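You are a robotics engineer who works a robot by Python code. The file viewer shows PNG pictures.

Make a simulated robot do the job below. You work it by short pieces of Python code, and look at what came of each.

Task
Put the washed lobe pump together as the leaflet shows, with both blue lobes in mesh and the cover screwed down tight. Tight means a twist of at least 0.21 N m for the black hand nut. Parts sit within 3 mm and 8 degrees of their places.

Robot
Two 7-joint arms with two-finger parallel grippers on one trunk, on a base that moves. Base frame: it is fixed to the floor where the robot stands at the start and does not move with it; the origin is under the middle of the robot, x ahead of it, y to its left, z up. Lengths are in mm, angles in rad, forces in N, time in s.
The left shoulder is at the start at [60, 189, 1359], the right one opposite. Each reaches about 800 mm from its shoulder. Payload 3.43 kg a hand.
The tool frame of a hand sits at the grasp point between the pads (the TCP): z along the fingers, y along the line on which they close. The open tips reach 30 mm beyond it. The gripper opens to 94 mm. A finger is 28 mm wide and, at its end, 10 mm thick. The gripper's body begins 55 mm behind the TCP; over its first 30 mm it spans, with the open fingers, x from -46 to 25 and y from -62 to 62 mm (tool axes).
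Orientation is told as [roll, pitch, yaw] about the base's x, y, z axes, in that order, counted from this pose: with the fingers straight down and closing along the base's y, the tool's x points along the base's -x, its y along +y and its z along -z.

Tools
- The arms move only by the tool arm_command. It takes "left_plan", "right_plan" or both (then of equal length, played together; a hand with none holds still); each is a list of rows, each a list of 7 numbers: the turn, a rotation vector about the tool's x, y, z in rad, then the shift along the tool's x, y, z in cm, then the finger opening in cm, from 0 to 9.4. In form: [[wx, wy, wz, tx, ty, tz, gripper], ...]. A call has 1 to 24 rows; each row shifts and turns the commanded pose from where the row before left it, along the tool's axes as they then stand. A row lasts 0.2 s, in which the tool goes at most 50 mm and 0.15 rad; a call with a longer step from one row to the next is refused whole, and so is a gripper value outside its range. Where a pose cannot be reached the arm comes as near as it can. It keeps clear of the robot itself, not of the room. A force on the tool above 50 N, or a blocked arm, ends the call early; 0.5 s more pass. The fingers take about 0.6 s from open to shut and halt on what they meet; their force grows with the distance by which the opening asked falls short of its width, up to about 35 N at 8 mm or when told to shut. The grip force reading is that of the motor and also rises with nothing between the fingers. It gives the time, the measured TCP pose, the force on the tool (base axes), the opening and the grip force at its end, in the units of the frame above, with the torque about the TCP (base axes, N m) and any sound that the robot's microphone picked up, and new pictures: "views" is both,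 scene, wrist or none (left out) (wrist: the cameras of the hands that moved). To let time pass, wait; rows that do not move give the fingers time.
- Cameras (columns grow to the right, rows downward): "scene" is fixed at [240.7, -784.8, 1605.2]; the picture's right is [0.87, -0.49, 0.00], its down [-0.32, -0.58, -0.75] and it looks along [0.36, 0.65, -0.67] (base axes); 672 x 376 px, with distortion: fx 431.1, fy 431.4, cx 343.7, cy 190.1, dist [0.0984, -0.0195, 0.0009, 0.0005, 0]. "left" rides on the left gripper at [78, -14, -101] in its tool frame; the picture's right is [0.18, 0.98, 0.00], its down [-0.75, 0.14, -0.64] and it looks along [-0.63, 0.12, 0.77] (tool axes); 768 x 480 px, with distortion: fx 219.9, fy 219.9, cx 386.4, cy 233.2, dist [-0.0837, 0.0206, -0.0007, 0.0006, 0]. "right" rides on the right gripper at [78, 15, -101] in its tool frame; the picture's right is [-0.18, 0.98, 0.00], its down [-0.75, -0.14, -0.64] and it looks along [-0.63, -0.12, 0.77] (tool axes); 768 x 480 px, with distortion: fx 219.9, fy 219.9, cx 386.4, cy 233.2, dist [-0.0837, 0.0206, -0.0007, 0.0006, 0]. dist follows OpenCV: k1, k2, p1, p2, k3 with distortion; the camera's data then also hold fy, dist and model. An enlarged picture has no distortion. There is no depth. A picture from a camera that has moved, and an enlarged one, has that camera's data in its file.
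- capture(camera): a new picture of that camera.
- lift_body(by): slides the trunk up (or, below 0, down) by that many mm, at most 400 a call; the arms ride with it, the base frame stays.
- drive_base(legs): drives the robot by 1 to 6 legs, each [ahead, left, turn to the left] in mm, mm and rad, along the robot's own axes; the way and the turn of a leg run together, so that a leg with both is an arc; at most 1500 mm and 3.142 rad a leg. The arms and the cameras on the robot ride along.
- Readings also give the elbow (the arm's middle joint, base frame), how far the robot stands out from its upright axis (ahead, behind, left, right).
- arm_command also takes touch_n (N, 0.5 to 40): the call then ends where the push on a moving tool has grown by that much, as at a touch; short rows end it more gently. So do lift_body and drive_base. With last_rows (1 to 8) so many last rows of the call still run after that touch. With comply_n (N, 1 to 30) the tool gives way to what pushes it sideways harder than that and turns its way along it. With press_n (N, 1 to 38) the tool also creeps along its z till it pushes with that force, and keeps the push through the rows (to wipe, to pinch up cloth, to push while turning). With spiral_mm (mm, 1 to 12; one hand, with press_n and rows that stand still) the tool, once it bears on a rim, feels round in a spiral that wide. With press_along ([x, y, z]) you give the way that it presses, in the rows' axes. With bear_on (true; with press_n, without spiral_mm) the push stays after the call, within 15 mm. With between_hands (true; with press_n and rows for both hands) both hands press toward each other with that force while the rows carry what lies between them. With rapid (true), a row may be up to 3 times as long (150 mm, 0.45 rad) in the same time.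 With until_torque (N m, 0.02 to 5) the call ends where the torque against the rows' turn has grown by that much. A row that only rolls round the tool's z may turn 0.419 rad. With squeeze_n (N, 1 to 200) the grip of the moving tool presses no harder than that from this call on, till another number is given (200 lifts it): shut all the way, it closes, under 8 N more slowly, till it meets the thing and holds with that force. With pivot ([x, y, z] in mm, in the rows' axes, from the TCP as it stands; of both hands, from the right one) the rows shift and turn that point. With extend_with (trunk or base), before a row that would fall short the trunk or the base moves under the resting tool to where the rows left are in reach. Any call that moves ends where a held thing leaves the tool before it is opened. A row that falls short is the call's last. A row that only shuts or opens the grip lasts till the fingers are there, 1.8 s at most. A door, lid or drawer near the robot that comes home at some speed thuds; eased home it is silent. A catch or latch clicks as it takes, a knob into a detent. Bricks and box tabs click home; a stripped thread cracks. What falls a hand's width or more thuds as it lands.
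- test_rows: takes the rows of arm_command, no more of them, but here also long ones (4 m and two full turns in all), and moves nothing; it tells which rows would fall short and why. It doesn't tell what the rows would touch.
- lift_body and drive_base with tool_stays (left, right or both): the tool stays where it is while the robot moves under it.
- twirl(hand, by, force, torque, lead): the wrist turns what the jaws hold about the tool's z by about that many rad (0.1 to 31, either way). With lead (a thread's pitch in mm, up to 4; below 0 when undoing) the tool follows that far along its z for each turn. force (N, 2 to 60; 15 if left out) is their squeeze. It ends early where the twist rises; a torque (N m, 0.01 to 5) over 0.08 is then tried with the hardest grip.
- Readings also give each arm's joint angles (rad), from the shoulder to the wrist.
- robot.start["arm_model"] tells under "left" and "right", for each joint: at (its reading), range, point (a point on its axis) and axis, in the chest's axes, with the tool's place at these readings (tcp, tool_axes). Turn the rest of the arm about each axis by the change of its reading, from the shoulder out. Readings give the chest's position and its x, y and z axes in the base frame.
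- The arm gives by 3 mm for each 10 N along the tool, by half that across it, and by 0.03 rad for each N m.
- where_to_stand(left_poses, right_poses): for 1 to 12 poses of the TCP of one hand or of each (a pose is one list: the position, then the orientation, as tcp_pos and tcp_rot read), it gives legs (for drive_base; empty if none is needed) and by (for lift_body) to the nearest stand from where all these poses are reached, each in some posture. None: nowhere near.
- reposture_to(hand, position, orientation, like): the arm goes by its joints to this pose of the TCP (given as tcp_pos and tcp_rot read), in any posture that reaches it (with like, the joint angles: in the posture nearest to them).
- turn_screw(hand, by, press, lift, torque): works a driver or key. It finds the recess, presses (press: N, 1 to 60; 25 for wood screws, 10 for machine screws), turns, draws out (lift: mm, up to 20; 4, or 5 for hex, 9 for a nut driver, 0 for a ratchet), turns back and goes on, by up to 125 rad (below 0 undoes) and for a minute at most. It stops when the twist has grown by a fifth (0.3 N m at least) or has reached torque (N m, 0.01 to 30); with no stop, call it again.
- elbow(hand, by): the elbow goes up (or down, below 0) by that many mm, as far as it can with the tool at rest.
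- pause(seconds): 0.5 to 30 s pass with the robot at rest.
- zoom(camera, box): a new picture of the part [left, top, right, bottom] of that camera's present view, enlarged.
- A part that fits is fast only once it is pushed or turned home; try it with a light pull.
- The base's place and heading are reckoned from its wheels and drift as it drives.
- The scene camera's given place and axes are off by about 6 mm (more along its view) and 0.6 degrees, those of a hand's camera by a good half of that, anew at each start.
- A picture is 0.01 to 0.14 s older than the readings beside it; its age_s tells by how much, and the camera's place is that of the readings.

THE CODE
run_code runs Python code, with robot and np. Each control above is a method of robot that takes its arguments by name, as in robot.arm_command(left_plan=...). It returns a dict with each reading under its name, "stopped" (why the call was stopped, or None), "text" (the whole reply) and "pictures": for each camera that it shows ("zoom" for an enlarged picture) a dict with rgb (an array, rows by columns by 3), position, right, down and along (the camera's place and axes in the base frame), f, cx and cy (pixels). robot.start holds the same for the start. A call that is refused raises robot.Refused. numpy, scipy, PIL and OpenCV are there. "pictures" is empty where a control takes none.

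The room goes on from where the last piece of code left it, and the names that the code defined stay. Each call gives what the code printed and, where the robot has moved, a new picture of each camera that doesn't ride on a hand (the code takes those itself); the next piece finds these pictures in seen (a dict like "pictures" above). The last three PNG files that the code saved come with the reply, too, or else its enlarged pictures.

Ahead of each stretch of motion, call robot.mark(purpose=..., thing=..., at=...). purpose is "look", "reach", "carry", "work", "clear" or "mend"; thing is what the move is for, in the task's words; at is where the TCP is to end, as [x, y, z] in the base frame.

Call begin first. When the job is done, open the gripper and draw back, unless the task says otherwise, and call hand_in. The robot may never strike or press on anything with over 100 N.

Request:
begin()

```text
The code runs in /workdir/runs/start0.
time_s: 0.0
left_tcp_pos: [368.9, 371.7, 1162.9]
left_tcp_rot: [0.001, 0.002, 0.0]
left_wrist_force: [1.1, 0.4, 0.9]
left_ft_torque: [0.0, -0.01, 0.01]
left_opening: 94.2
left_grasp_force: 0.0
left_joint angles: [0.534, 0.358, 0.476, 1.805, 0.0, 0.503, -0.534]
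left_elbow: [230.1, 290.6, 1590.5]
right_tcp_pos: [319.4, -261.6, 1230.7]
right_tcp_rot: [0.0, 0.001, 0.0]
right_wrist_force: [0.3, 0.4, -0.1]
right_ft_torque: [0.03, -0.01, 0.02]
right_opening: 94.1
right_grasp_force: 0.0
right_joint angles: [0.278, 0.059, 0.326, 2.222, 0.0, 0.534, -0.278]
right_elbow: [159.4, -215.8, 1651.6]
trunk travel left (down, up): [-931.0, 59.0]
robot x, y, heading: [1.8, -3.7, 0.006]
stands out: [423.0, 230.0, 433.0, 324.0]
chest position: [1.8, 1.4, 1358.6]
chest axes: [[1.0, 0.0, -0.0011], [0.0, 1.0, -0.0004], [0.0011, 0.0004, 1.0]]
at 0 s; pictures: scene
```

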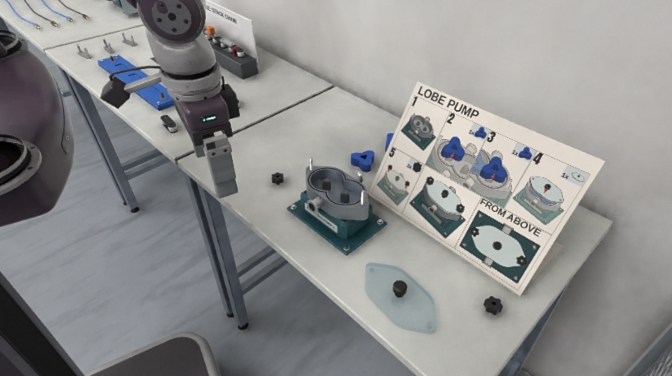

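```python
from PIL import Image
import json
def save(p,name):
    Image.fromarray(p['rgb']).save(name)
r=robot.zoom(camera="scene",box=[370,75,610,300]); print(r['text']); z1=r['pictures']['zoom']; print(z1['rgb'].shape); save(z1,'z1.png')
r=robot.zoom(camera="scene",box=[260,120,420,260]); z2=r['pictures']['zoom']; save(z2,'z2.png')
r=robot.zoom(camera="scene",box=[350,240,520,350]); z3=r['pictures']['zoom']; save(z3,'z3.png')
print({k:v for k,v in z1.items() if k!='rgb'})
print(robot.start.keys())
print(robot.start['arm_model'])
```

```text
1.69 times; it has an f, cx and cy of its own
(378, 672, 3)
{'position': array([ 240.7, -784.8, 1605.2]), 'right': array([ 0.8741, -0.4857,  0.    ]), 'down': array([-0.3239, -0.583 , -0.7451]), 'along': array([ 0.3619,  0.6514, -0.6669]), 'f': 729.1, 'cx': 108.3, 'cy': 193.1, 'age_s': 0.107}
dict_keys(['stopped', 'text', 'time_s', 'left_tcp_pos', 'left_tcp_rot', 'left_wrist_force', 'left_ft_torque', 'left_opening', 'left_grasp_force', 'left_joint angles', 'left_elbow', 'right_tcp_pos', 'right_tcp_rot', 'right_wrist_force', 'right_ft_torque', 'right_opening', 'right_grasp_force', 'right_joint angles', 'right_elbow', 'trunk travel left (down, up)', 'robot x, y, heading', 'stands out', 'chest position', 'chest axes', 'pictures', 'arm_model'])
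{'left': {'at': [0.53442, 0.35744, 0.4763, 1.80432, -0.00017, 0.50353, -0.53442], 'range': [[-2.25147, 2.25147], [-0.31416, 2.70526], [-0.45379, 1.65806], [0.03491, 2.56563], [-2.86234, 2.86234], [-2.00713, 0.95993], [-3.00197, 3.00197]], 'point': [[58.6, 188.4, -99.5], [58.5, 188.4, 0.5], [106.1, 216.6, 149.3], [227.3, 288.3, 230.5], [289.4, 325.1, 171.5], [366.0, 370.3, 10.5], [366.1, 370.4, -59.5]], 'axis': [[-0.0011, -0.0004, 1.0], [-0.5093, 0.8606, -0.0003], [-0.5093, 0.8606, -0.0003], [-0.5093, 0.8606, -0.0003], [-0.4163, -0.2461, 0.8753], [-0.5092, 0.8606, -0.0002], [-0.0012, -0.0004, 1.0]], 'slides': [False, False, False, False, False, False, False], 'tcp': [366.2, 370.4, -194.5], 'tool_axes': [[-1.0, 0.0, -0.0012], [0.0, 1.0, 0.0004], [0.0012, 0.0004, -1.0]]}, 'right': {'at': [0.27698, 0.05917, 0.32673, 2.22198, -0.00017, 0.53372, -0.27698], 'range': [[-2.25147, 2.25147], [-0.31416, 2.70526], [-0.45379, 1.65806], [0.03491, 2.56563], [-2.86234, 2.86234], [-2.00713, 0.95993], [-3.00197, 3.00197]], 'point': [[58.6, -189.3, -99.6], [58.5, -189.3, 0.4], [67.4, -191.9, 158.9], [155.6, -217.1, 293.0], [226.7, -237.3, 236.2], [316.9, -262.8, 78.0], [317.0, -262.8, 8.0]], 'axis': [[0.0011, 0.0004, -1.0], [0.2735, 0.9619, 0.0006], [0.2735, 0.9619, 0.0006], [0.2735, 0.9619, 0.0006], [0.4903, -0.1389, -0.8604], [0.2734, 0.9619, 0.0006], [0.0011, 0.0003, -1.0]], 'slides': [False, False, False, False, False, False, False], 'tcp': [317.1, -262.8, -127.0], 'tool_axes': [[-1.0, 0.0, -0.0011], [0.0, 1.0, 0.0003], [0.0011, 0.0003, -1.0]]}}
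at 0 s; pictures: z1.png, z2.png, z3.png
```

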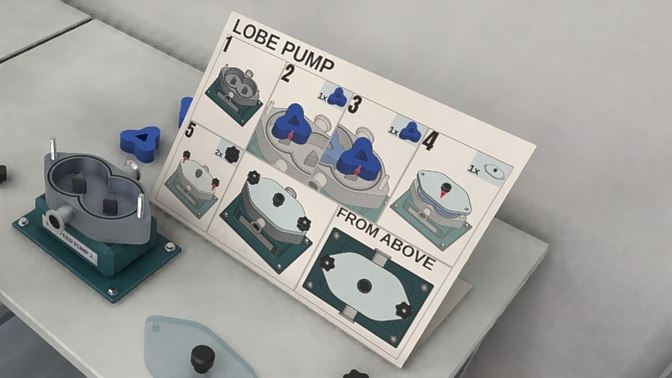

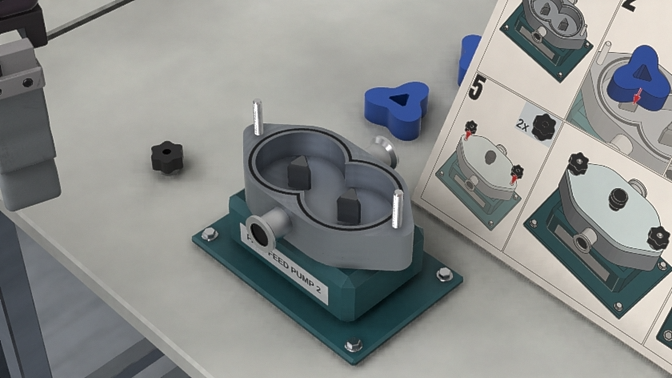

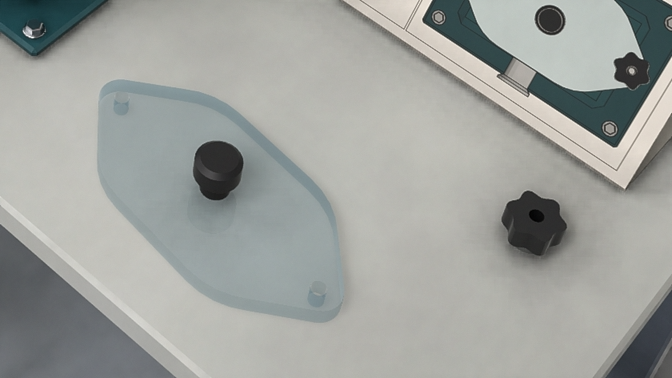

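```python
r=robot.zoom(camera="scene",box=[415,110,535,205]); z1=r['pictures']['zoom']; save(z1,'z1.png')
r=robot.zoom(camera="scene",box=[295,150,380,225]); z2=r['pictures']['zoom']; save(z2,'z2.png')
r=robot.zoom(camera="scene",box=[340,125,410,180]); z3=r['pictures']['zoom']; save(z3,'z3.png')
```

```text
at 0 s; pictures: z1.png, z2.png, z3.png
```

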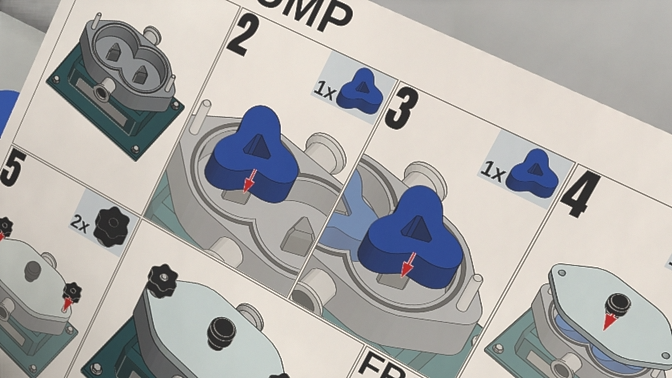

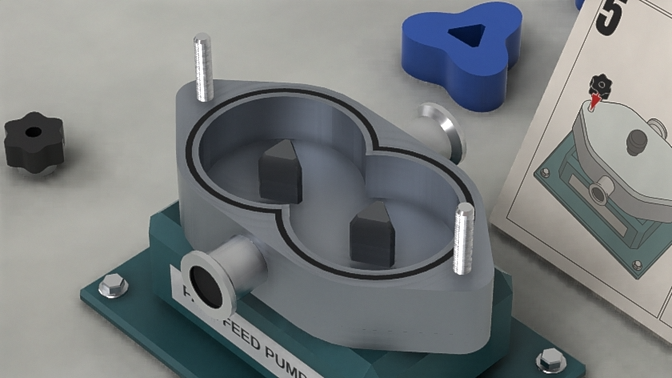

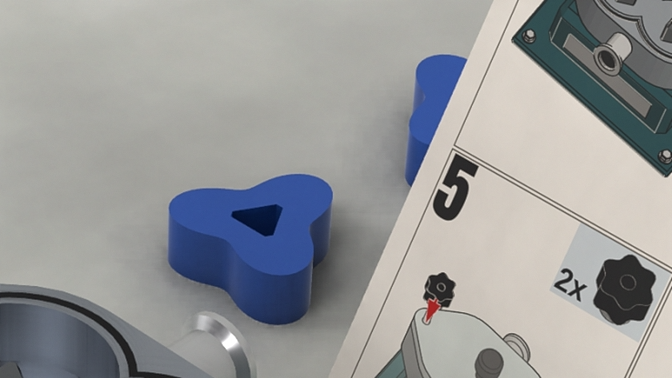

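```python
r=robot.capture(camera="left"); L0=r['pictures']['left']; save(L0,'l.png')
r=robot.capture(camera="right"); R0=r['pictures']['right']; save(R0,'r.png')
print({k:v for k,v in R0.items() if k!='rgb'})
r=robot.capture(camera="scene"); S0=r['pictures']['scene'];print({k:v for k,v in S0.items() if k!='rgb'})
```

```text
{'position': array([ 242.4, -246.4, 1331.3]), 'right': array([0.1838, 0.983 , 0.0021]), 'down': array([ 0.7549, -0.1426,  0.6401]), 'along': array([ 0.6295, -0.1161, -0.7683]), 'f': 219.9, 'cx': 386.4, 'cy': 233.2, 'fy': 219.9, 'dist': array([-0.0837,  0.0206, -0.0007,  0.0006,  0.    ]), 'model': 'radial', 'age_s': 0.112}
{'position': array([ 240.7, -784.8, 1605.2]), 'right': array([ 0.8741, -0.4857,  0.    ]), 'down': array([-0.3239, -0.583 , -0.7451]), 'along': array([ 0.3619,  0.6514, -0.6669]), 'f': 431.1, 'cx': 343.7, 'cy': 190.1, 'fy': 431.4, 'dist': array([ 0.0984, -0.0195,  0.0009,  0.0005,  0.    ]), 'model': 'radial', 'age_s': 0.107}
at 0 s; pictures: l.png, r.png
```

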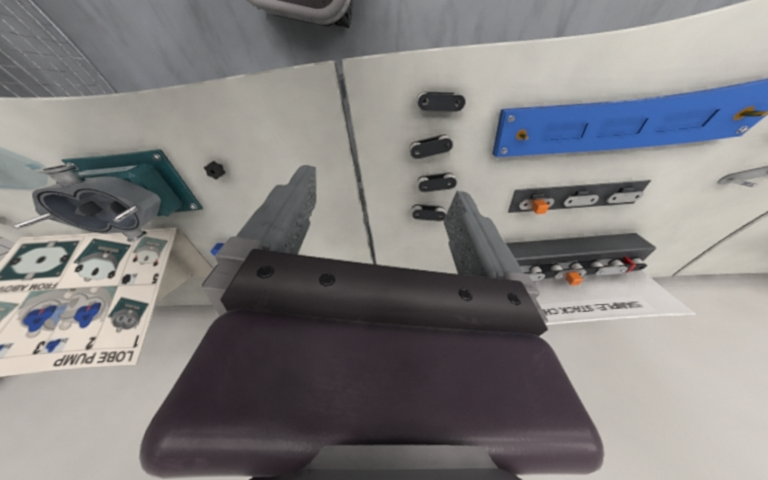

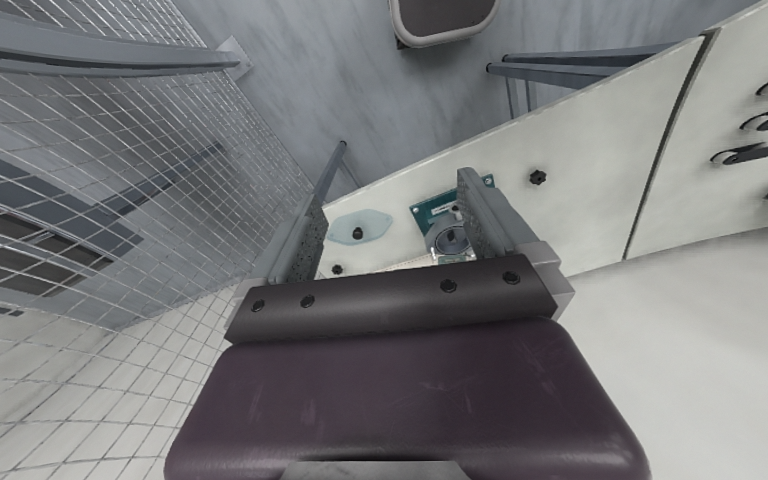

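```python
import cv2
from scipy.spatial.transform import Rotation as Rot
from scipy.optimize import least_squares
def KD(p):
    K=np.array([[p['f'],0,p['cx']],[0,p.get('fy',p['f']),p['cy']],[0,0,1.]])
    D=np.array(p['dist'],float) if 'dist' in p and p['dist'] is not None else np.zeros(5)
    return K,D
def camR(p):
    M=np.array([p['right'],p['down'],p['along']],float).T
    U,_,Vt=np.linalg.svd(M); return U@Vt
def ray(p,u,v):
    K,D=KD(p)
    x=cv2.undistortPointsIter(np.array([[[u,v]]],float),K,D,None,None,(cv2.TERM_CRITERIA_COUNT|cv2.TERM_CRITERIA_EPS,100,1e-9))[0,0]
    d=camR(p)@np.array([x[0],x[1],1.]); return np.array(p['position'],float),d/np.linalg.norm(d)
def onz(p,u,v,z):
    o,d=ray(p,u,v); return o+d*(z-o[2])/d[2]
def tri(obs):
    A=np.zeros((3,3));b=np.zeros(3);rs=[]
    for p,u,v in obs:
        o,d=ray(p,u,v);M=np.eye(3)-np.outer(d,d);A+=M;b+=M@o;rs.append((M,o))
    X=np.linalg.solve(A,b); return X,[round(float(np.linalg.norm(M@(X-o))),1) for M,o in rs]
def proj(p,X):
    K,D=KD(p); X=np.atleast_2d(np.array(X,float)); Xc=(X-np.array(p['position']))@camR(p)
    return cv2.projectPoints(Xc.reshape(-1,1,3),np.zeros(3),np.zeros(3),K,D)[0].reshape(-1,2)
def zoom(cam,box,name=None):
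    r=robot.zoom(camera=cam,box=[int(round(b)) for b in box]); p=r['pictures']['zoom']
    if name: save(p,name)
    return p
np.set_printoptions(precision=2,suppress=True,linewidth=160)
zl=zoom('left',[0,130,240,280],'z1.png')
zr=zoom('right',[400,160,560,270],'z2.png')
zr2=zoom('right',[310,195,420,285],'z3.png')
print(tri([(S0,278,179),(L0,214,170),(R0,538,177)]))
print(tri([(S0,493,305),(R0,337,269)]))
print(tri([(S0,400,286),(R0,357,234)]))
```

```text
(array([513.32,  57.3 , 873.  ]), [4.9, 1.6, 3.6])
(array([ 734.27, -498.26,  869.22]), [2.6, 2.6])
(array([ 589.18, -389.11,  891.37]), [1.7, 1.7])
at 0 s; pictures: z1.png, z2.png, z3.png
```

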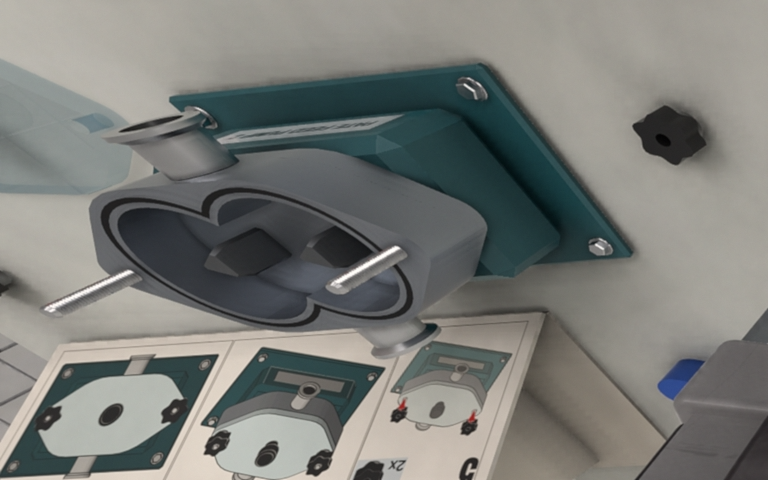

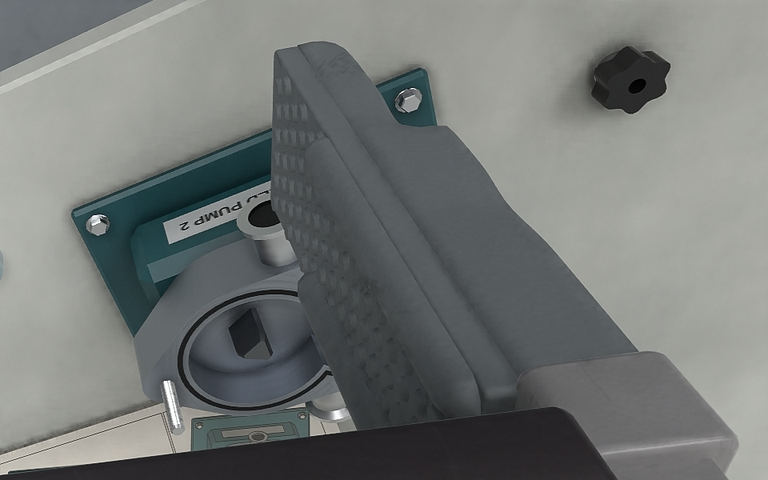

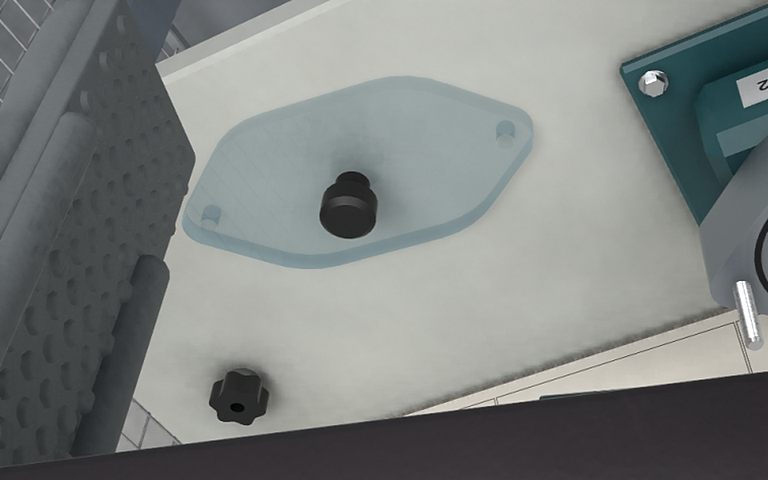

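```python
sP=z2; sLobe=z3
sC=zoom('scene',[355,255,445,340],'z1.png')
sN=zoom('scene',[455,275,530,330],'z2.png')
sB=zoom('scene',[280,195,395,260],'z3.png')
F={
'studA_tip':[(sP,203,37),(zl,334,288)],
'studA_base':[(sP,204,99),(zl,402,251)],
'studB_tip':[(sP,464,207),(zl,47,309),(zr,179,430)],
'studB_base':[(sP,462,272),(zl,135,275),(zr,167,383)],
'boltFL':[(sP,112,282),(zl,473,90),(zr,409,101)],
'nut1':[(sP,33,131),(zl,663,140),(zr,637,86)],
}
for k,o in F.items(): print(k,*tri(o))
```

```text
studA_tip [564.65 -48.27 992.81] [2.2, 2.2]
studA_base [564.22 -47.65 956.51] [3.2, 3.2]
studB_tip [ 609.98 -206.57  994.09] [3.7, 0.2, 3.7]
studB_base [ 611.14 -207.02  957.6 ] [5.1, 2.1, 3.2]
boltFL [507.7  -53.79 868.76] [4.4, 1.2, 3.4]
nut1 [513.87  58.53 880.84] [4.6, 1.1, 3.6]
at 0 s; pictures: z1.png, z2.png, z3.png
```

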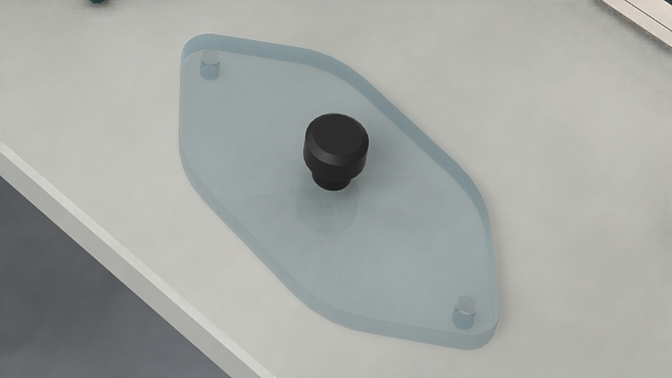

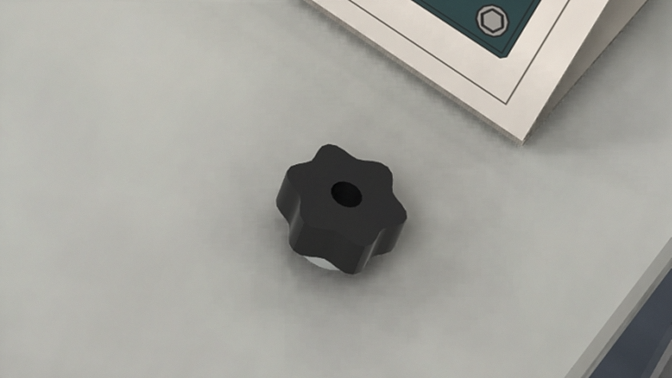

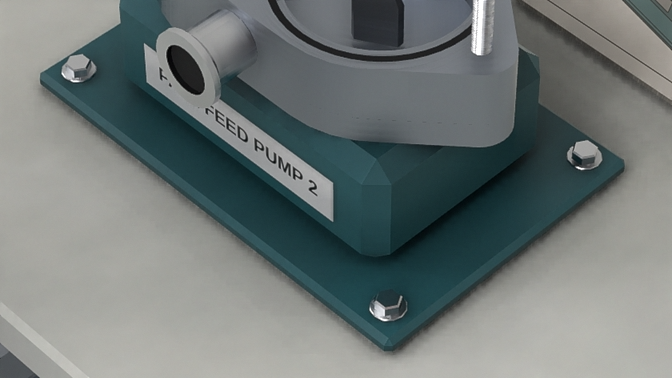

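```python
for p in (S0,sP,sLobe,sC,sN,sB): p['cam']='scene'
for p in (L0,zl): p['cam']='left'
for p in (R0,zr,zr2): p['cam']='right'
F={
'studA_tip':[(sP,203,37),(zl,334,288)],
'studA_base':[(sP,204,97),(zl,400,252)],
'studB_tip':[(sP,464,207),(zl,47,309),(zr,179,429),(zr2,754,343)],
'studB_base':[(sP,462,270),(zl,133,276),(zr,167,384),(zr2,742,286)],
'boltFL':[(sB,78,62),(zl,471,91),(zr,409,102)],
'boltFR':[(sB,388,301),(zr,96,226),(zr2,651,87)],
'nut1':[(sP,33,131),(zl,663,140),(zr,637,86)],
'nut2':[(sN,346,194),(zr2,237,407)],
'knob':[(sC,337,134),(zr2,348,221)],
'ch1':[(sC,210,57),(zr2,505,140)],
'ch2':[(sC,465,304),(zr2,210,223)],
'cuspF':[(sP,281,208),(zl,213,220)],
'cuspB':[(sP,373,150),(zl,310,296),(zr,327,372)],
}
CE={'scene':np.zeros(6),'left':np.zeros(6),'right':np.zeros(6)}
def corr(p,e=None):
    if e is None: e=CE[p['cam']]
    R=camR(p); q=dict(p); R2=R@Rot.from_rotvec(e[:3]).as_matrix()
    q['right'],q['down'],q['along']=R2.T; q['position']=np.array(p['position'])+R@e[3:]
    return q
def BA(F,cams=('scene','left','right'),sig=1.5,verbose=True):
    names=list(F); X0=np.concatenate([tri([(corr(p),u,v) for p,u,v in F[n]])[0] for n in names])
    nc=len(cams)
    def res(x):
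        E=dict(CE); E.update({c:x[6*i:6*i+6] for i,c in enumerate(cams)}); r=[]
        for c in cams:
            s=(np.radians(.45),5) if c=='scene' else (np.radians(.25),2.5)
            r+=list(E[c][:3]/s[0])+list(E[c][3:]/s[1])
        for j,n in enumerate(names):
            X=x[6*nc+3*j:6*nc+3*j+3]
            for p,u,v in F[n]: r+=list((proj(corr(p,E[p['cam']]),X)[0]-[u,v])/sig)
        return np.array(r)
    s=least_squares(res,np.concatenate([CE[c] for c in cams]+[X0]),x_scale='jac')
    for i,c in enumerate(cams):
        CE[c]=s.x[6*i:6*i+6]
        if verbose: print(c,np.degrees(CE[c][:3]),CE[c][3:])
    P={n:s.x[6*nc+3*j:6*nc+3*j+3] for j,n in enumerate(names)}
    if verbose:
        for n in names: print(n,P[n],[np.round(proj(corr(p),P[n])[0]-[u,v],1).tolist() for p,u,v in F[n]])
    return P
P=BA(F)
print(np.linalg.norm(P['studA_tip']-P['studB_tip']),np.linalg.norm(P['ch1']-P['ch2']))
S=corr(S0)
zt=858
for n,(u,v) in dict(edge1=(177,160),edge2=(420,372),leafFR=(521,295),leafFL=(368,193),back=(333,86),backR=(612,220),leafBR=(563,247)).items(): print(n,onz(S,u,v,zt))
print('leaf top L',tri([(S,417,82),(corr(L0),135,364)]))
print('lobe1',onz(corr(sLobe),260,218,zt+25),'lobe2 tip',onz(corr(sLobe),440,72,zt+25))
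```

```text
scene [ 0.07  0.36 -0.18] [-1.27 -2.43  1.89]
left [-0.02  0.13 -0.05] [0.59 0.53 0.07]
right [ 0.11 -0.07  0.02] [-1.53 -0.38  0.24]
studA_tip [568.75 -47.84 992.97] [[-0.1, 0.1], [-0.0, 0.2]]
studA_base [568.39 -47.12 957.6 ] [[0.8, -0.9], [0.0, -1.5]]
studB_tip [ 613.2  -207.17  993.01] [[-0.7, 0.9], [0.1, 1.0], [-1.0, 0.5], [0.8, -0.1]]
studB_base [ 614.21 -207.23  957.41] [[0.4, -1.6], [0.4, -2.9], [0.2, 0.8], [-0.9, 0.2]]
boltFL [511.14 -53.94 868.41] [[0.6, 1.4], [-0.5, -0.1], [1.9, 0.6]]
boltFR [ 560.19 -233.04  869.94] [[-0.2, 0.3], [0.2, 1.3], [0.0, -0.6]]
nut1 [517.2   58.86 879.02] [[0.3, -0.0], [-0.1, 0.1], [0.1, -0.3]]
nut2 [ 737.16 -499.34  878.36] [[0.0, -0.1], [-0.1, -0.2]]
knob [ 593.12 -389.24  897.2 ] [[0.0, -0.1], [-0.0, -0.1]]
ch1 [ 579.88 -307.7   868.26] [[-0.1, 0.1], [0.1, 0.1]]
ch2 [ 605.53 -471.09  867.22] [[-0.2, 0.3], [0.2, 0.4]]
cuspF [ 564.02 -134.3   957.42] [[0.8, -0.9], [0.0, -1.5]]
cuspB [ 617.84 -120.1   958.11] [[-1.6, 0.3], [0.1, 4.9], [-1.9, -2.7]]
165.41290972405392 165.39640029508558
edge1 [310.01 279.51 858.  ]
edge2 [ 538.17 -533.12  858.  ]
leafFR [ 812.8 -502.4  858. ]
leafFL [703.6  -92.76 858.  ]
back [890.88 448.88 858.  ]
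backR [1156.64 -448.91  858.  ]
leafBR [ 989.88 -454.14  858.  ]
leaf top L (array([ 844.25,  -59.47, 1120.09]), [0.5, 0.5])
lobe1 [756.18  16.38 883.  ] lobe2 tip [876.76  67.16 883.  ]
at 0 s; pictures: none, as the robot has not moved
```

```python
a=zoom('scene',[0,150,300,376],'z1.png'); a['cam']='scene'
b=zoom('right',[300,0,640,210],'z2.png'); b['cam']='right'
c=zoom('left',[170,215,260,285],'z3.png'); c['cam']='left'
Rr=corr(R0); Ll=corr(L0)
print(tri([(S,205,337),(Rr,402,40)]))
print('leg feet',onz(S,243,327,0),onz(Rr,489,68,0),onz(Rr,343,144,0))
yaw=0.274
print(robot.where_to_stand(left_poses=[[875,45,900,0,0,yaw],[875,45,1030,0,0,yaw],[756,16,900,0,0,yaw],[584,-102,980,0,0,yaw],[598,-153,980,0,0,yaw],[517,59,890,0,0,yaw],[568,-48,1060,0,0,yaw]],
 right_poses=[[593,-389,905,0,0,yaw],[591,-127,1070,0,0,yaw],[737,-499,890,0,0,yaw],[613,-207,1060,0,0,yaw]])['text'])
```

```text
(array([ 221.43, -209.78,  744.72]), [5.9, 5.9])
leg feet [359.65 250.76   0.  ] [364.89 254.41   0.  ] [ 601.33 -576.87    0.  ]
legs: [[300.0, -150.0, 0.0]]
by: -100.0
at 0 s; pictures: scene, z1.png, z2.png, z3.png
```

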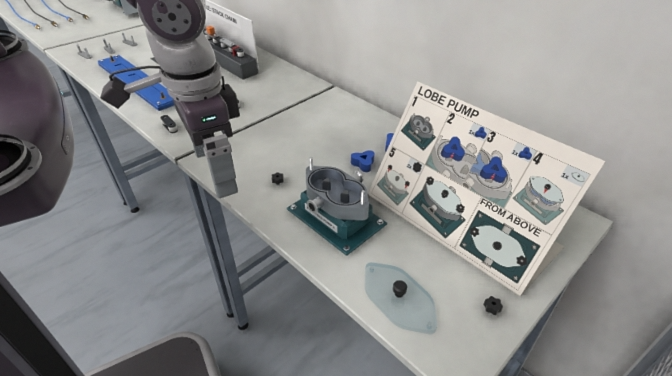

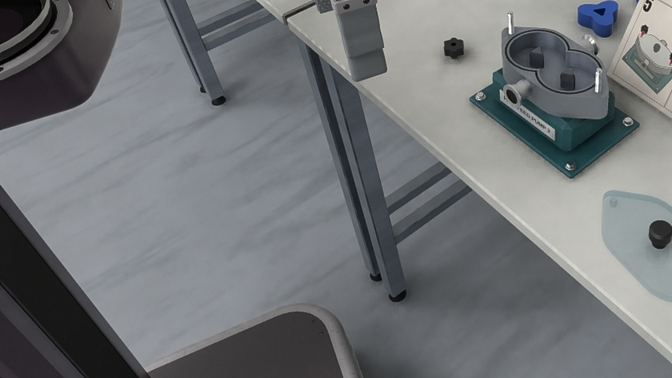

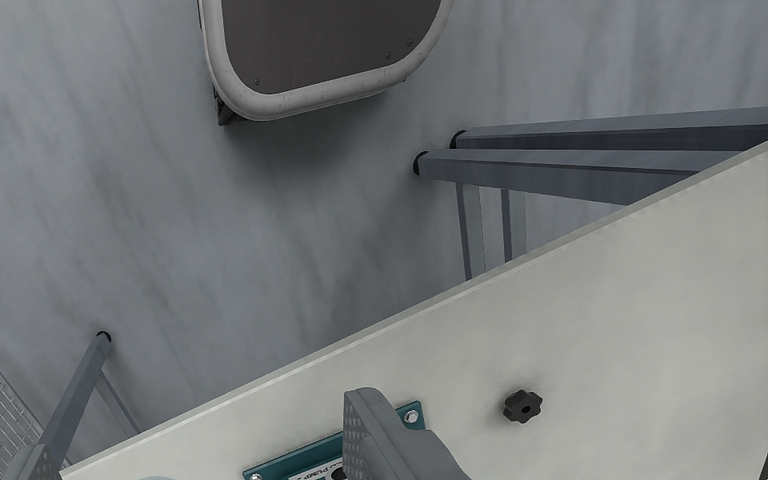

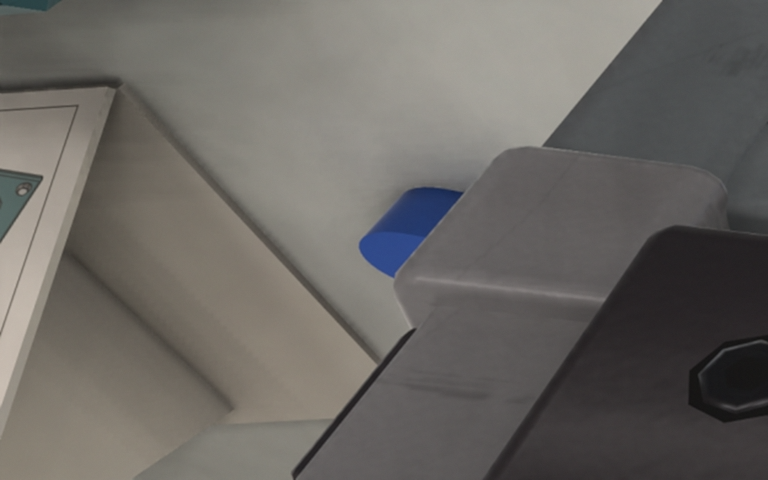

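```python
def rect(p,c,z,half=50,res=0.125,name=None,grid=10,docorr=True):
    # top view: image up = +x, image left = +y
    q=corr(p) if docorr else p
    n=int(2*half/res); ii,jj=np.mgrid[0:n,0:n]
    X=np.stack([c[0]+half-(ii+.5)*res,c[1]+half-(jj+.5)*res,np.full(ii.shape,float(z))],-1).reshape(-1,3)
    Xc=(X-q['position'])@camR(q); K,D=KD(q)
    x=Xc[:,0]/Xc[:,2];y=Xc[:,1]/Xc[:,2];r2=x*x+y*y;k=1+D[0]*r2+D[1]*r2*r2+D[4]*r2**3
    u=K[0,0]*(x*k+2*D[2]*x*y+D[3]*(r2+2*x*x))+K[0,2]; v=K[1,1]*(y*k+D[2]*(r2+2*y*y)+2*D[3]*x*y)+K[1,2]
    im=cv2.remap(np.ascontiguousarray(p['rgb']),u.reshape(n,n).astype('f4'),v.reshape(n,n).astype('f4'),cv2.INTER_CUBIC)
    out=im.copy()
    if grid:
        ov=out.copy()
        for g in range(int(np.ceil((c[0]-half)/grid))*grid,int(c[0]+half)+1,grid):
            i=int(round((c[0]+half-g)/res-.5)); cv2.line(ov,(0,i),(n,i),(255,255,0),1); cv2.putText(out,str(g),(2,i-2),0,.4,(255,0,0),1);cv2.putText(ov,str(g),(2,i-2),0,.4,(255,0,0),1)
        for g in range(int(np.ceil((c[1]-half)/grid))*grid,int(c[1]+half)+1,grid):
            j=int(round((c[1]+half-g)/res-.5)); cv2.line(ov,(j,0),(j,n),(255,255,0),1); cv2.putText(out,str(g),(j+2,12),0,.4,(255,0,0),1);cv2.putText(ov,str(g),(j+2,12),0,.4,(255,0,0),1)
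        out=cv2.addWeighted(out,.75,ov,.25,0)
    if name: Image.fromarray(out).save(name)
    return out
sL=zoom('scene',[345,145,381,176]); sL['cam']='scene'
sS=zoom('scene',[315,170,360,210]); sS['cam']='scene'
print(sL['f'],sS['f'])
rect(sL,(756,16),884,name='z1.png')
rect(sP,(591,-127),957.5,half=95,res=.22,name='z2.png')
im=sS['rgb'].astype(float); Image.fromarray((255*np.clip(im/160,0,1)**.7).astype('u1')).resize((1344,756),Image.BICUBIC).save('z3.png')
print(tri([(corr(a),322,307),(corr(b),415,70)]), onz(corr(a),150,372,450))
```

```text
5247.6 4071.0
(array([206.14, 130.6 , 266.26]), [5.9, 5.9]) [-67.22  25.19 450.  ]
at 0 s; pictures: z1.png, z2.png, z3.png
```

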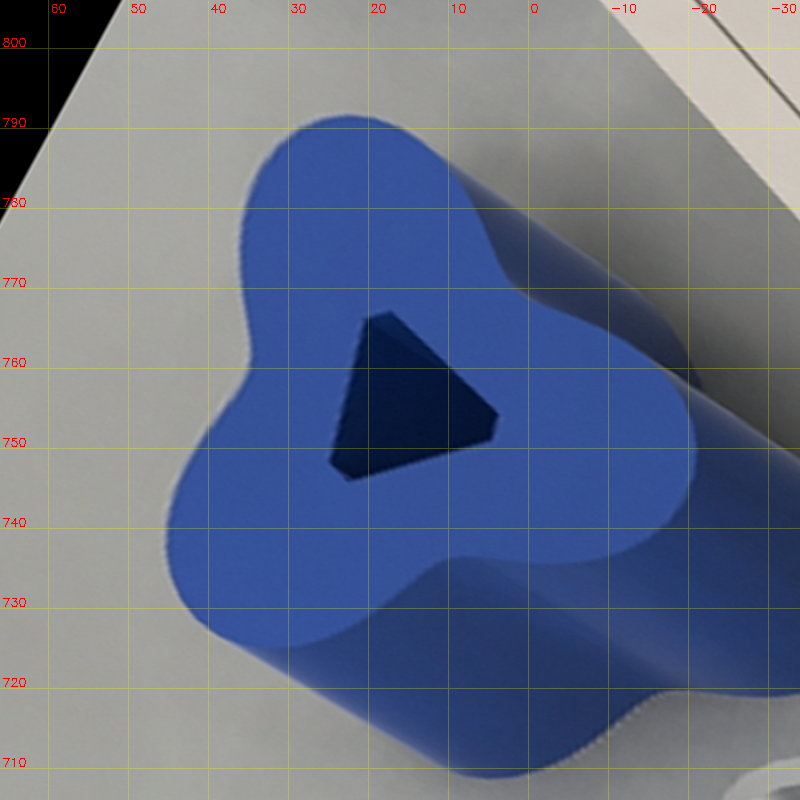

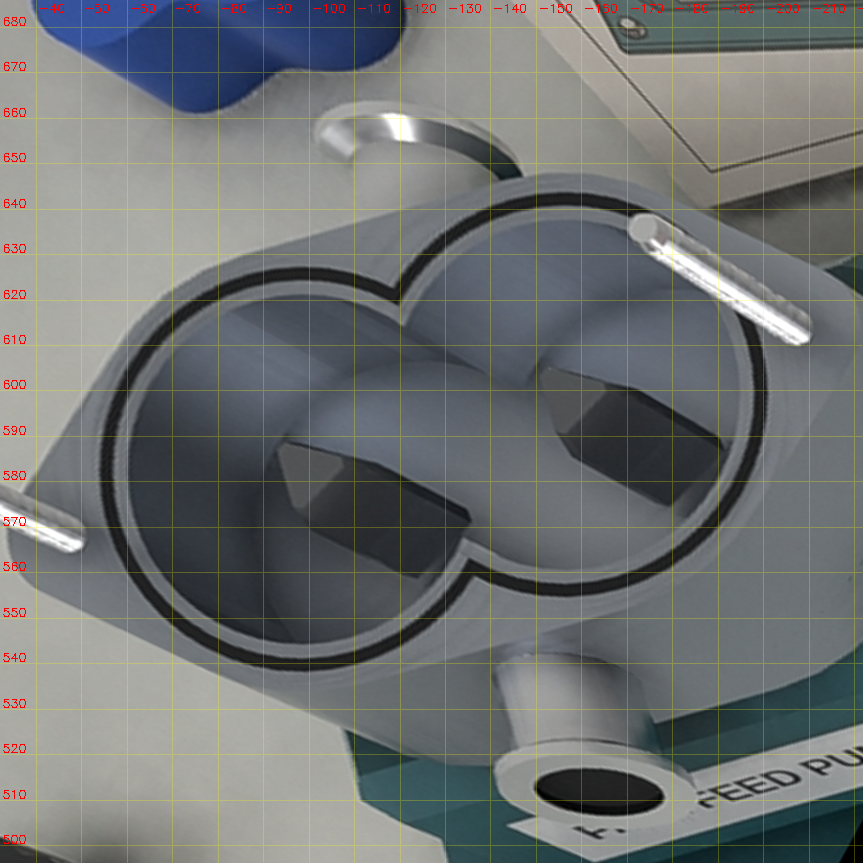

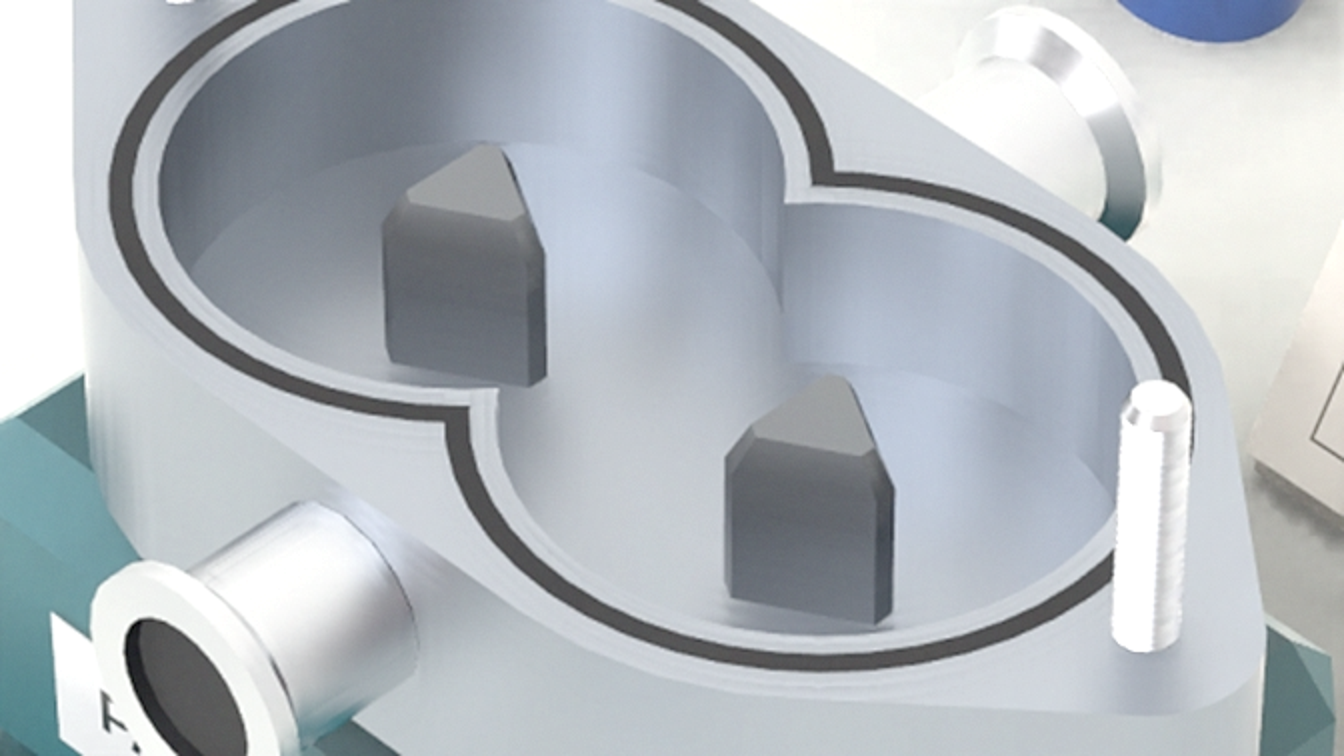

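```python
sL2=zoom('scene',[372,125,408,156]); sL2['cam']='scene'
rect(sL2,(865,45),884,half=60,res=.15,name='z1.png')
rect(sN,(737,-499),878.5,half=30,res=.08,name='z2.png',grid=5)
rect(sC,(593,-389),868,half=105,res=.25,name='z3.png')
```

```text
at 0 s; pictures: z1.png, z2.png, z3.png
```

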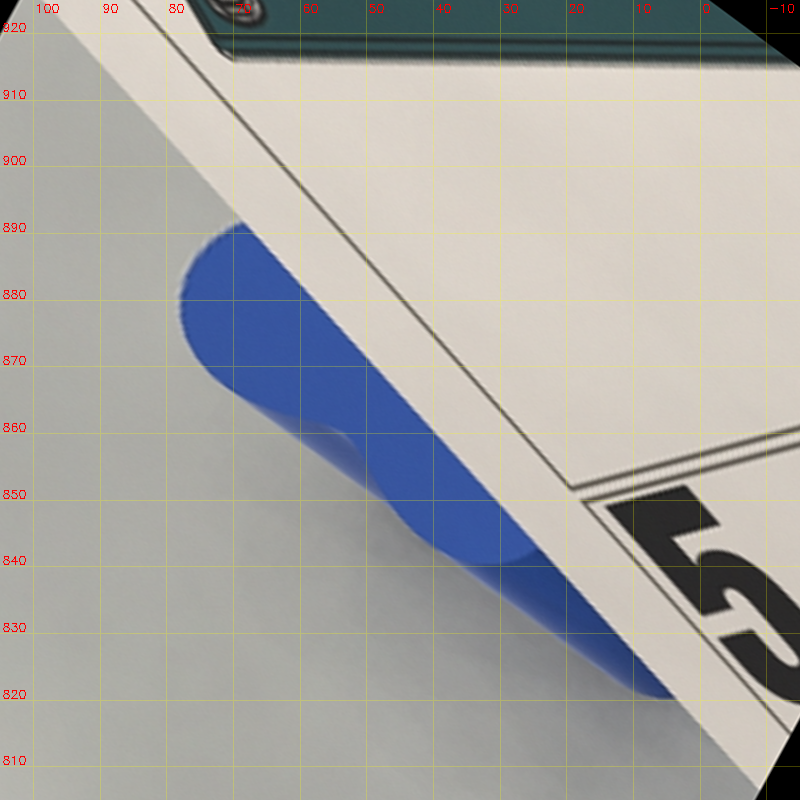

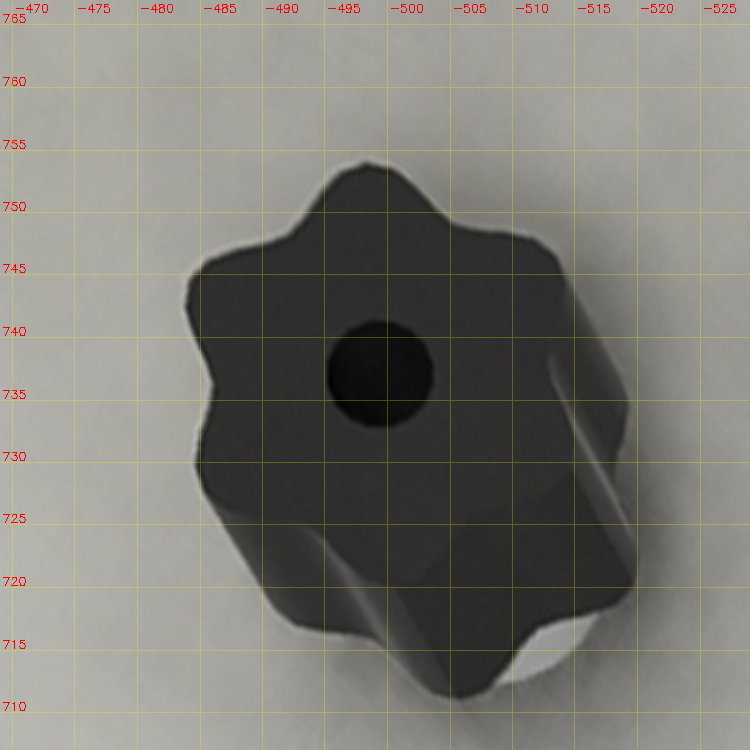

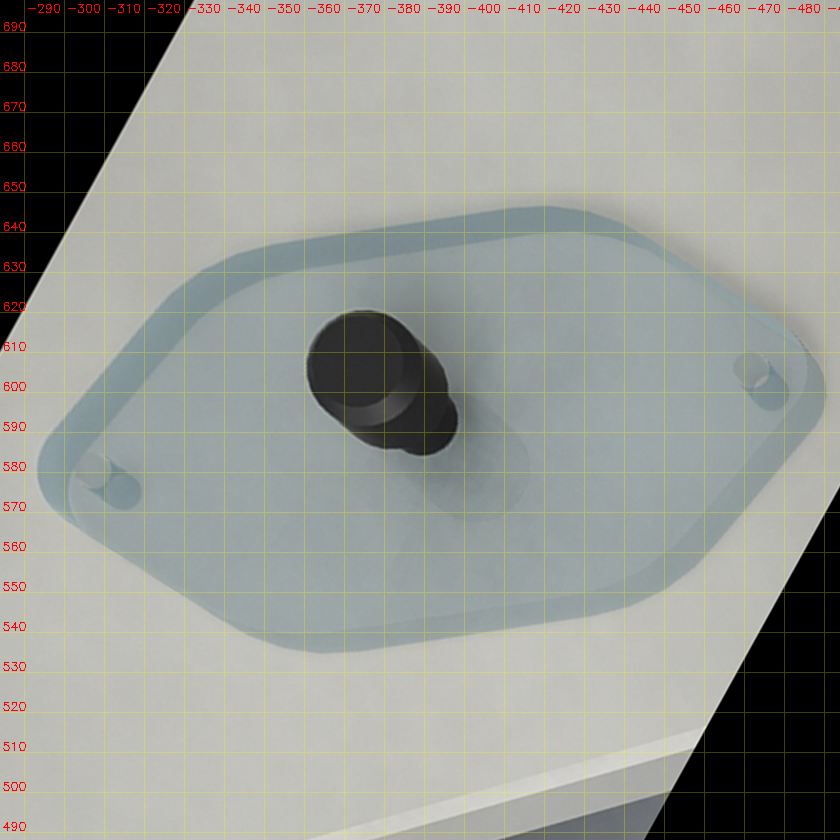

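```python
R0m=np.diag([-1.,1.,-1.])
def Rof(rpy): return Rot.from_euler('xyz',rpy).as_matrix()@R0m
def rpyof(R): return Rot.from_matrix(R@R0m.T).as_euler('xyz')
ST=dict(robot.start)
def upd(r):
    for k,v in r.items():
        if k!='pictures': ST[k]=v
    return r
def pose(h): return np.array(ST[h+'_tcp_pos'],float),Rof(ST[h+'_tcp_rot'])
def show(h):
    print('t',ST['time_s'],h,ST[h+'_tcp_pos'],np.degrees(ST[h+'_tcp_rot']),'F',ST[h+'_wrist_force'],'T',ST[h+'_ft_torque'],'open',ST[h+'_opening'],'grip',ST[h+'_grasp_force'],'stopped',ST['stopped'])
def tag(p,cam):
    p['cam']=cam
    if cam!='scene': p['tcp']=pose(cam)
    return p
def cap(cam,name=None):
    p=tag(robot.capture(camera=cam)['pictures'][cam],cam)
    if name: save(p,name)
    return p
def zat(cam,X,w,name=None):
    p=cap(cam); u,v=proj(corr(p),X)[0]; H,W=p['rgb'].shape[:2]; h=w*H/W
    q=tag(zoom(cam,[max(0,u-w/2),max(0,v-h/2),min(W,u+w/2),min(H,v+h/2)],name),cam); return q
robot.mark(purpose="reach",thing="first blue lobe",at=[756,16,905])
r=upd(robot.drive_base(legs=[[300,-100,0]])); print(r['text'])
L1=cap('left','l.png'); R1=cap('right','r.png')
```

```text
time_s: 2.6
left_tcp_pos: [668.5, 270.3, 1162.6]
left_tcp_rot: [0.001, 0.003, -0.004]
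left_wrist_force: [0.0, 0.6, -0.3]
left_ft_torque: [-0.01, -0.01, -0.01]
left_opening: 94.2
left_grasp_force: 0.1
left_joint angles: [0.534, 0.358, 0.476, 1.803, -0.002, 0.506, -0.532]
left_elbow: [526.1, 187.7, 1588.7]
right_tcp_pos: [616.6, -363.1, 1230.4]
right_tcp_rot: [0.001, 0.002, -0.004]
right_wrist_force: [-0.1, 0.2, -1.3]
right_ft_torque: [0.02, 0.04, 0.02]
right_opening: 94.1
right_grasp_force: 0.0
right_joint angles: [0.276, 0.059, 0.326, 2.22, -0.002, 0.538, -0.276]
right_elbow: [455.4, -315.7, 1652.6]
trunk travel left (down, up): [-931.0, 59.0]
robot x, y, heading: [294.5, -99.9, -0.002]
stands out: [425.0, 252.0, 433.0, 324.0]
chest position: [300.2, -98.0, 1357.8]
chest axes: [[1.0, -0.0041, -0.0024], [0.0041, 1.0, 0.0001], [0.0024, -0.0001, 1.0]]
at 3 s; pictures: scene, l.png, r.png
```

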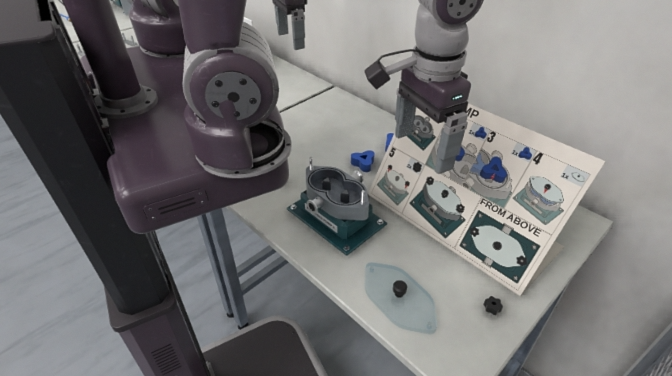

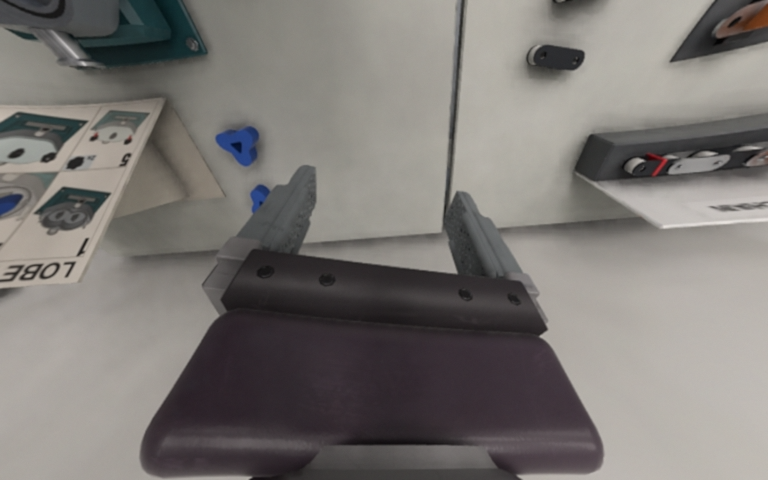

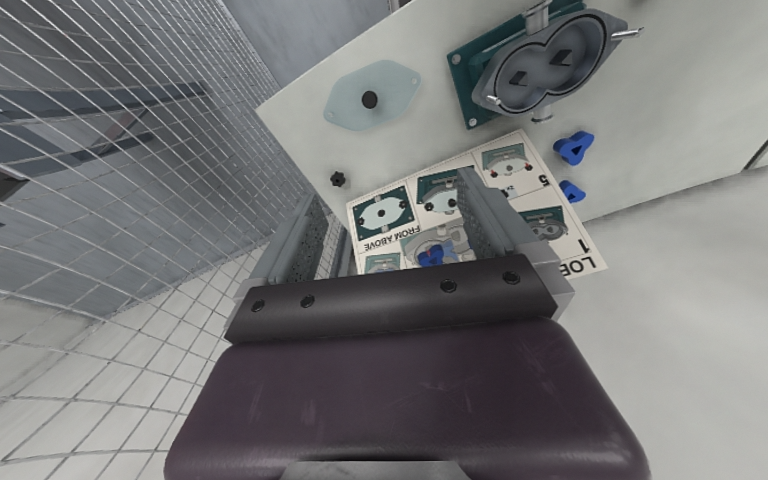

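```python
print({k:v for k,v in seen['scene'].items() if k!='rgb'})
rP=tag(zoom('right',[440,0,650,135],'z1.png'),'right')
rC=tag(zoom('right',[290,50,450,195],'z2.png'),'right')
lL=tag(zoom('left',[150,30,290,175],'z3.png'),'left')
for n in P: print(n,proj(corr(rP),P[n])[0],proj(corr(rC),P[n])[0])
print(proj(corr(lL),[755.5,15.6,884]))
```

```text
{'position': array([ 240.7, -784.8, 1605.2]), 'right': array([ 0.87, -0.49,  0.  ]), 'down': array([-0.32, -0.58, -0.75]), 'along': array([ 0.36,  0.65, -0.67]), 'f': 431.1, 'cx': 343.7, 'cy': 190.1, 'fy': 431.4, 'dist': array([ 0.1 , -0.02,  0.  ,  0.  ,  0.  ]), 'model': 'radial', 'age_s': 0.113}
studA_tip [707.71 115.68] [1277.68  -65.62]
studA_base [623.41 124.95] [1195.17  -56.55]
studB_tip [216.13 361.24] [796.55 174.71]
studB_base [184.01 351.96] [765.12 165.63]
boltFL [497.4  -25.79] [1071.84 -204.08]
boltFR [ 80.3  217.38] [663.6   33.91]
nut1 [808.58 -89.96] [1376.41 -266.9 ]
nut2 [-303.19  627.17] [288.27 434.99]
knob [-202.68  366.07] [386.64 179.45]
ch1 [-60.54 297.11] [525.76 111.95]
ch2 [-327.23  411.89] [264.75 224.29]
cuspF [386.7  167.22] [963.49 -15.18]
cuspB [385.75 318.15] [962.56 132.54]
[[437.68 385.89]]
at 3 s; pictures: z1.png, z2.png, z3.png
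```

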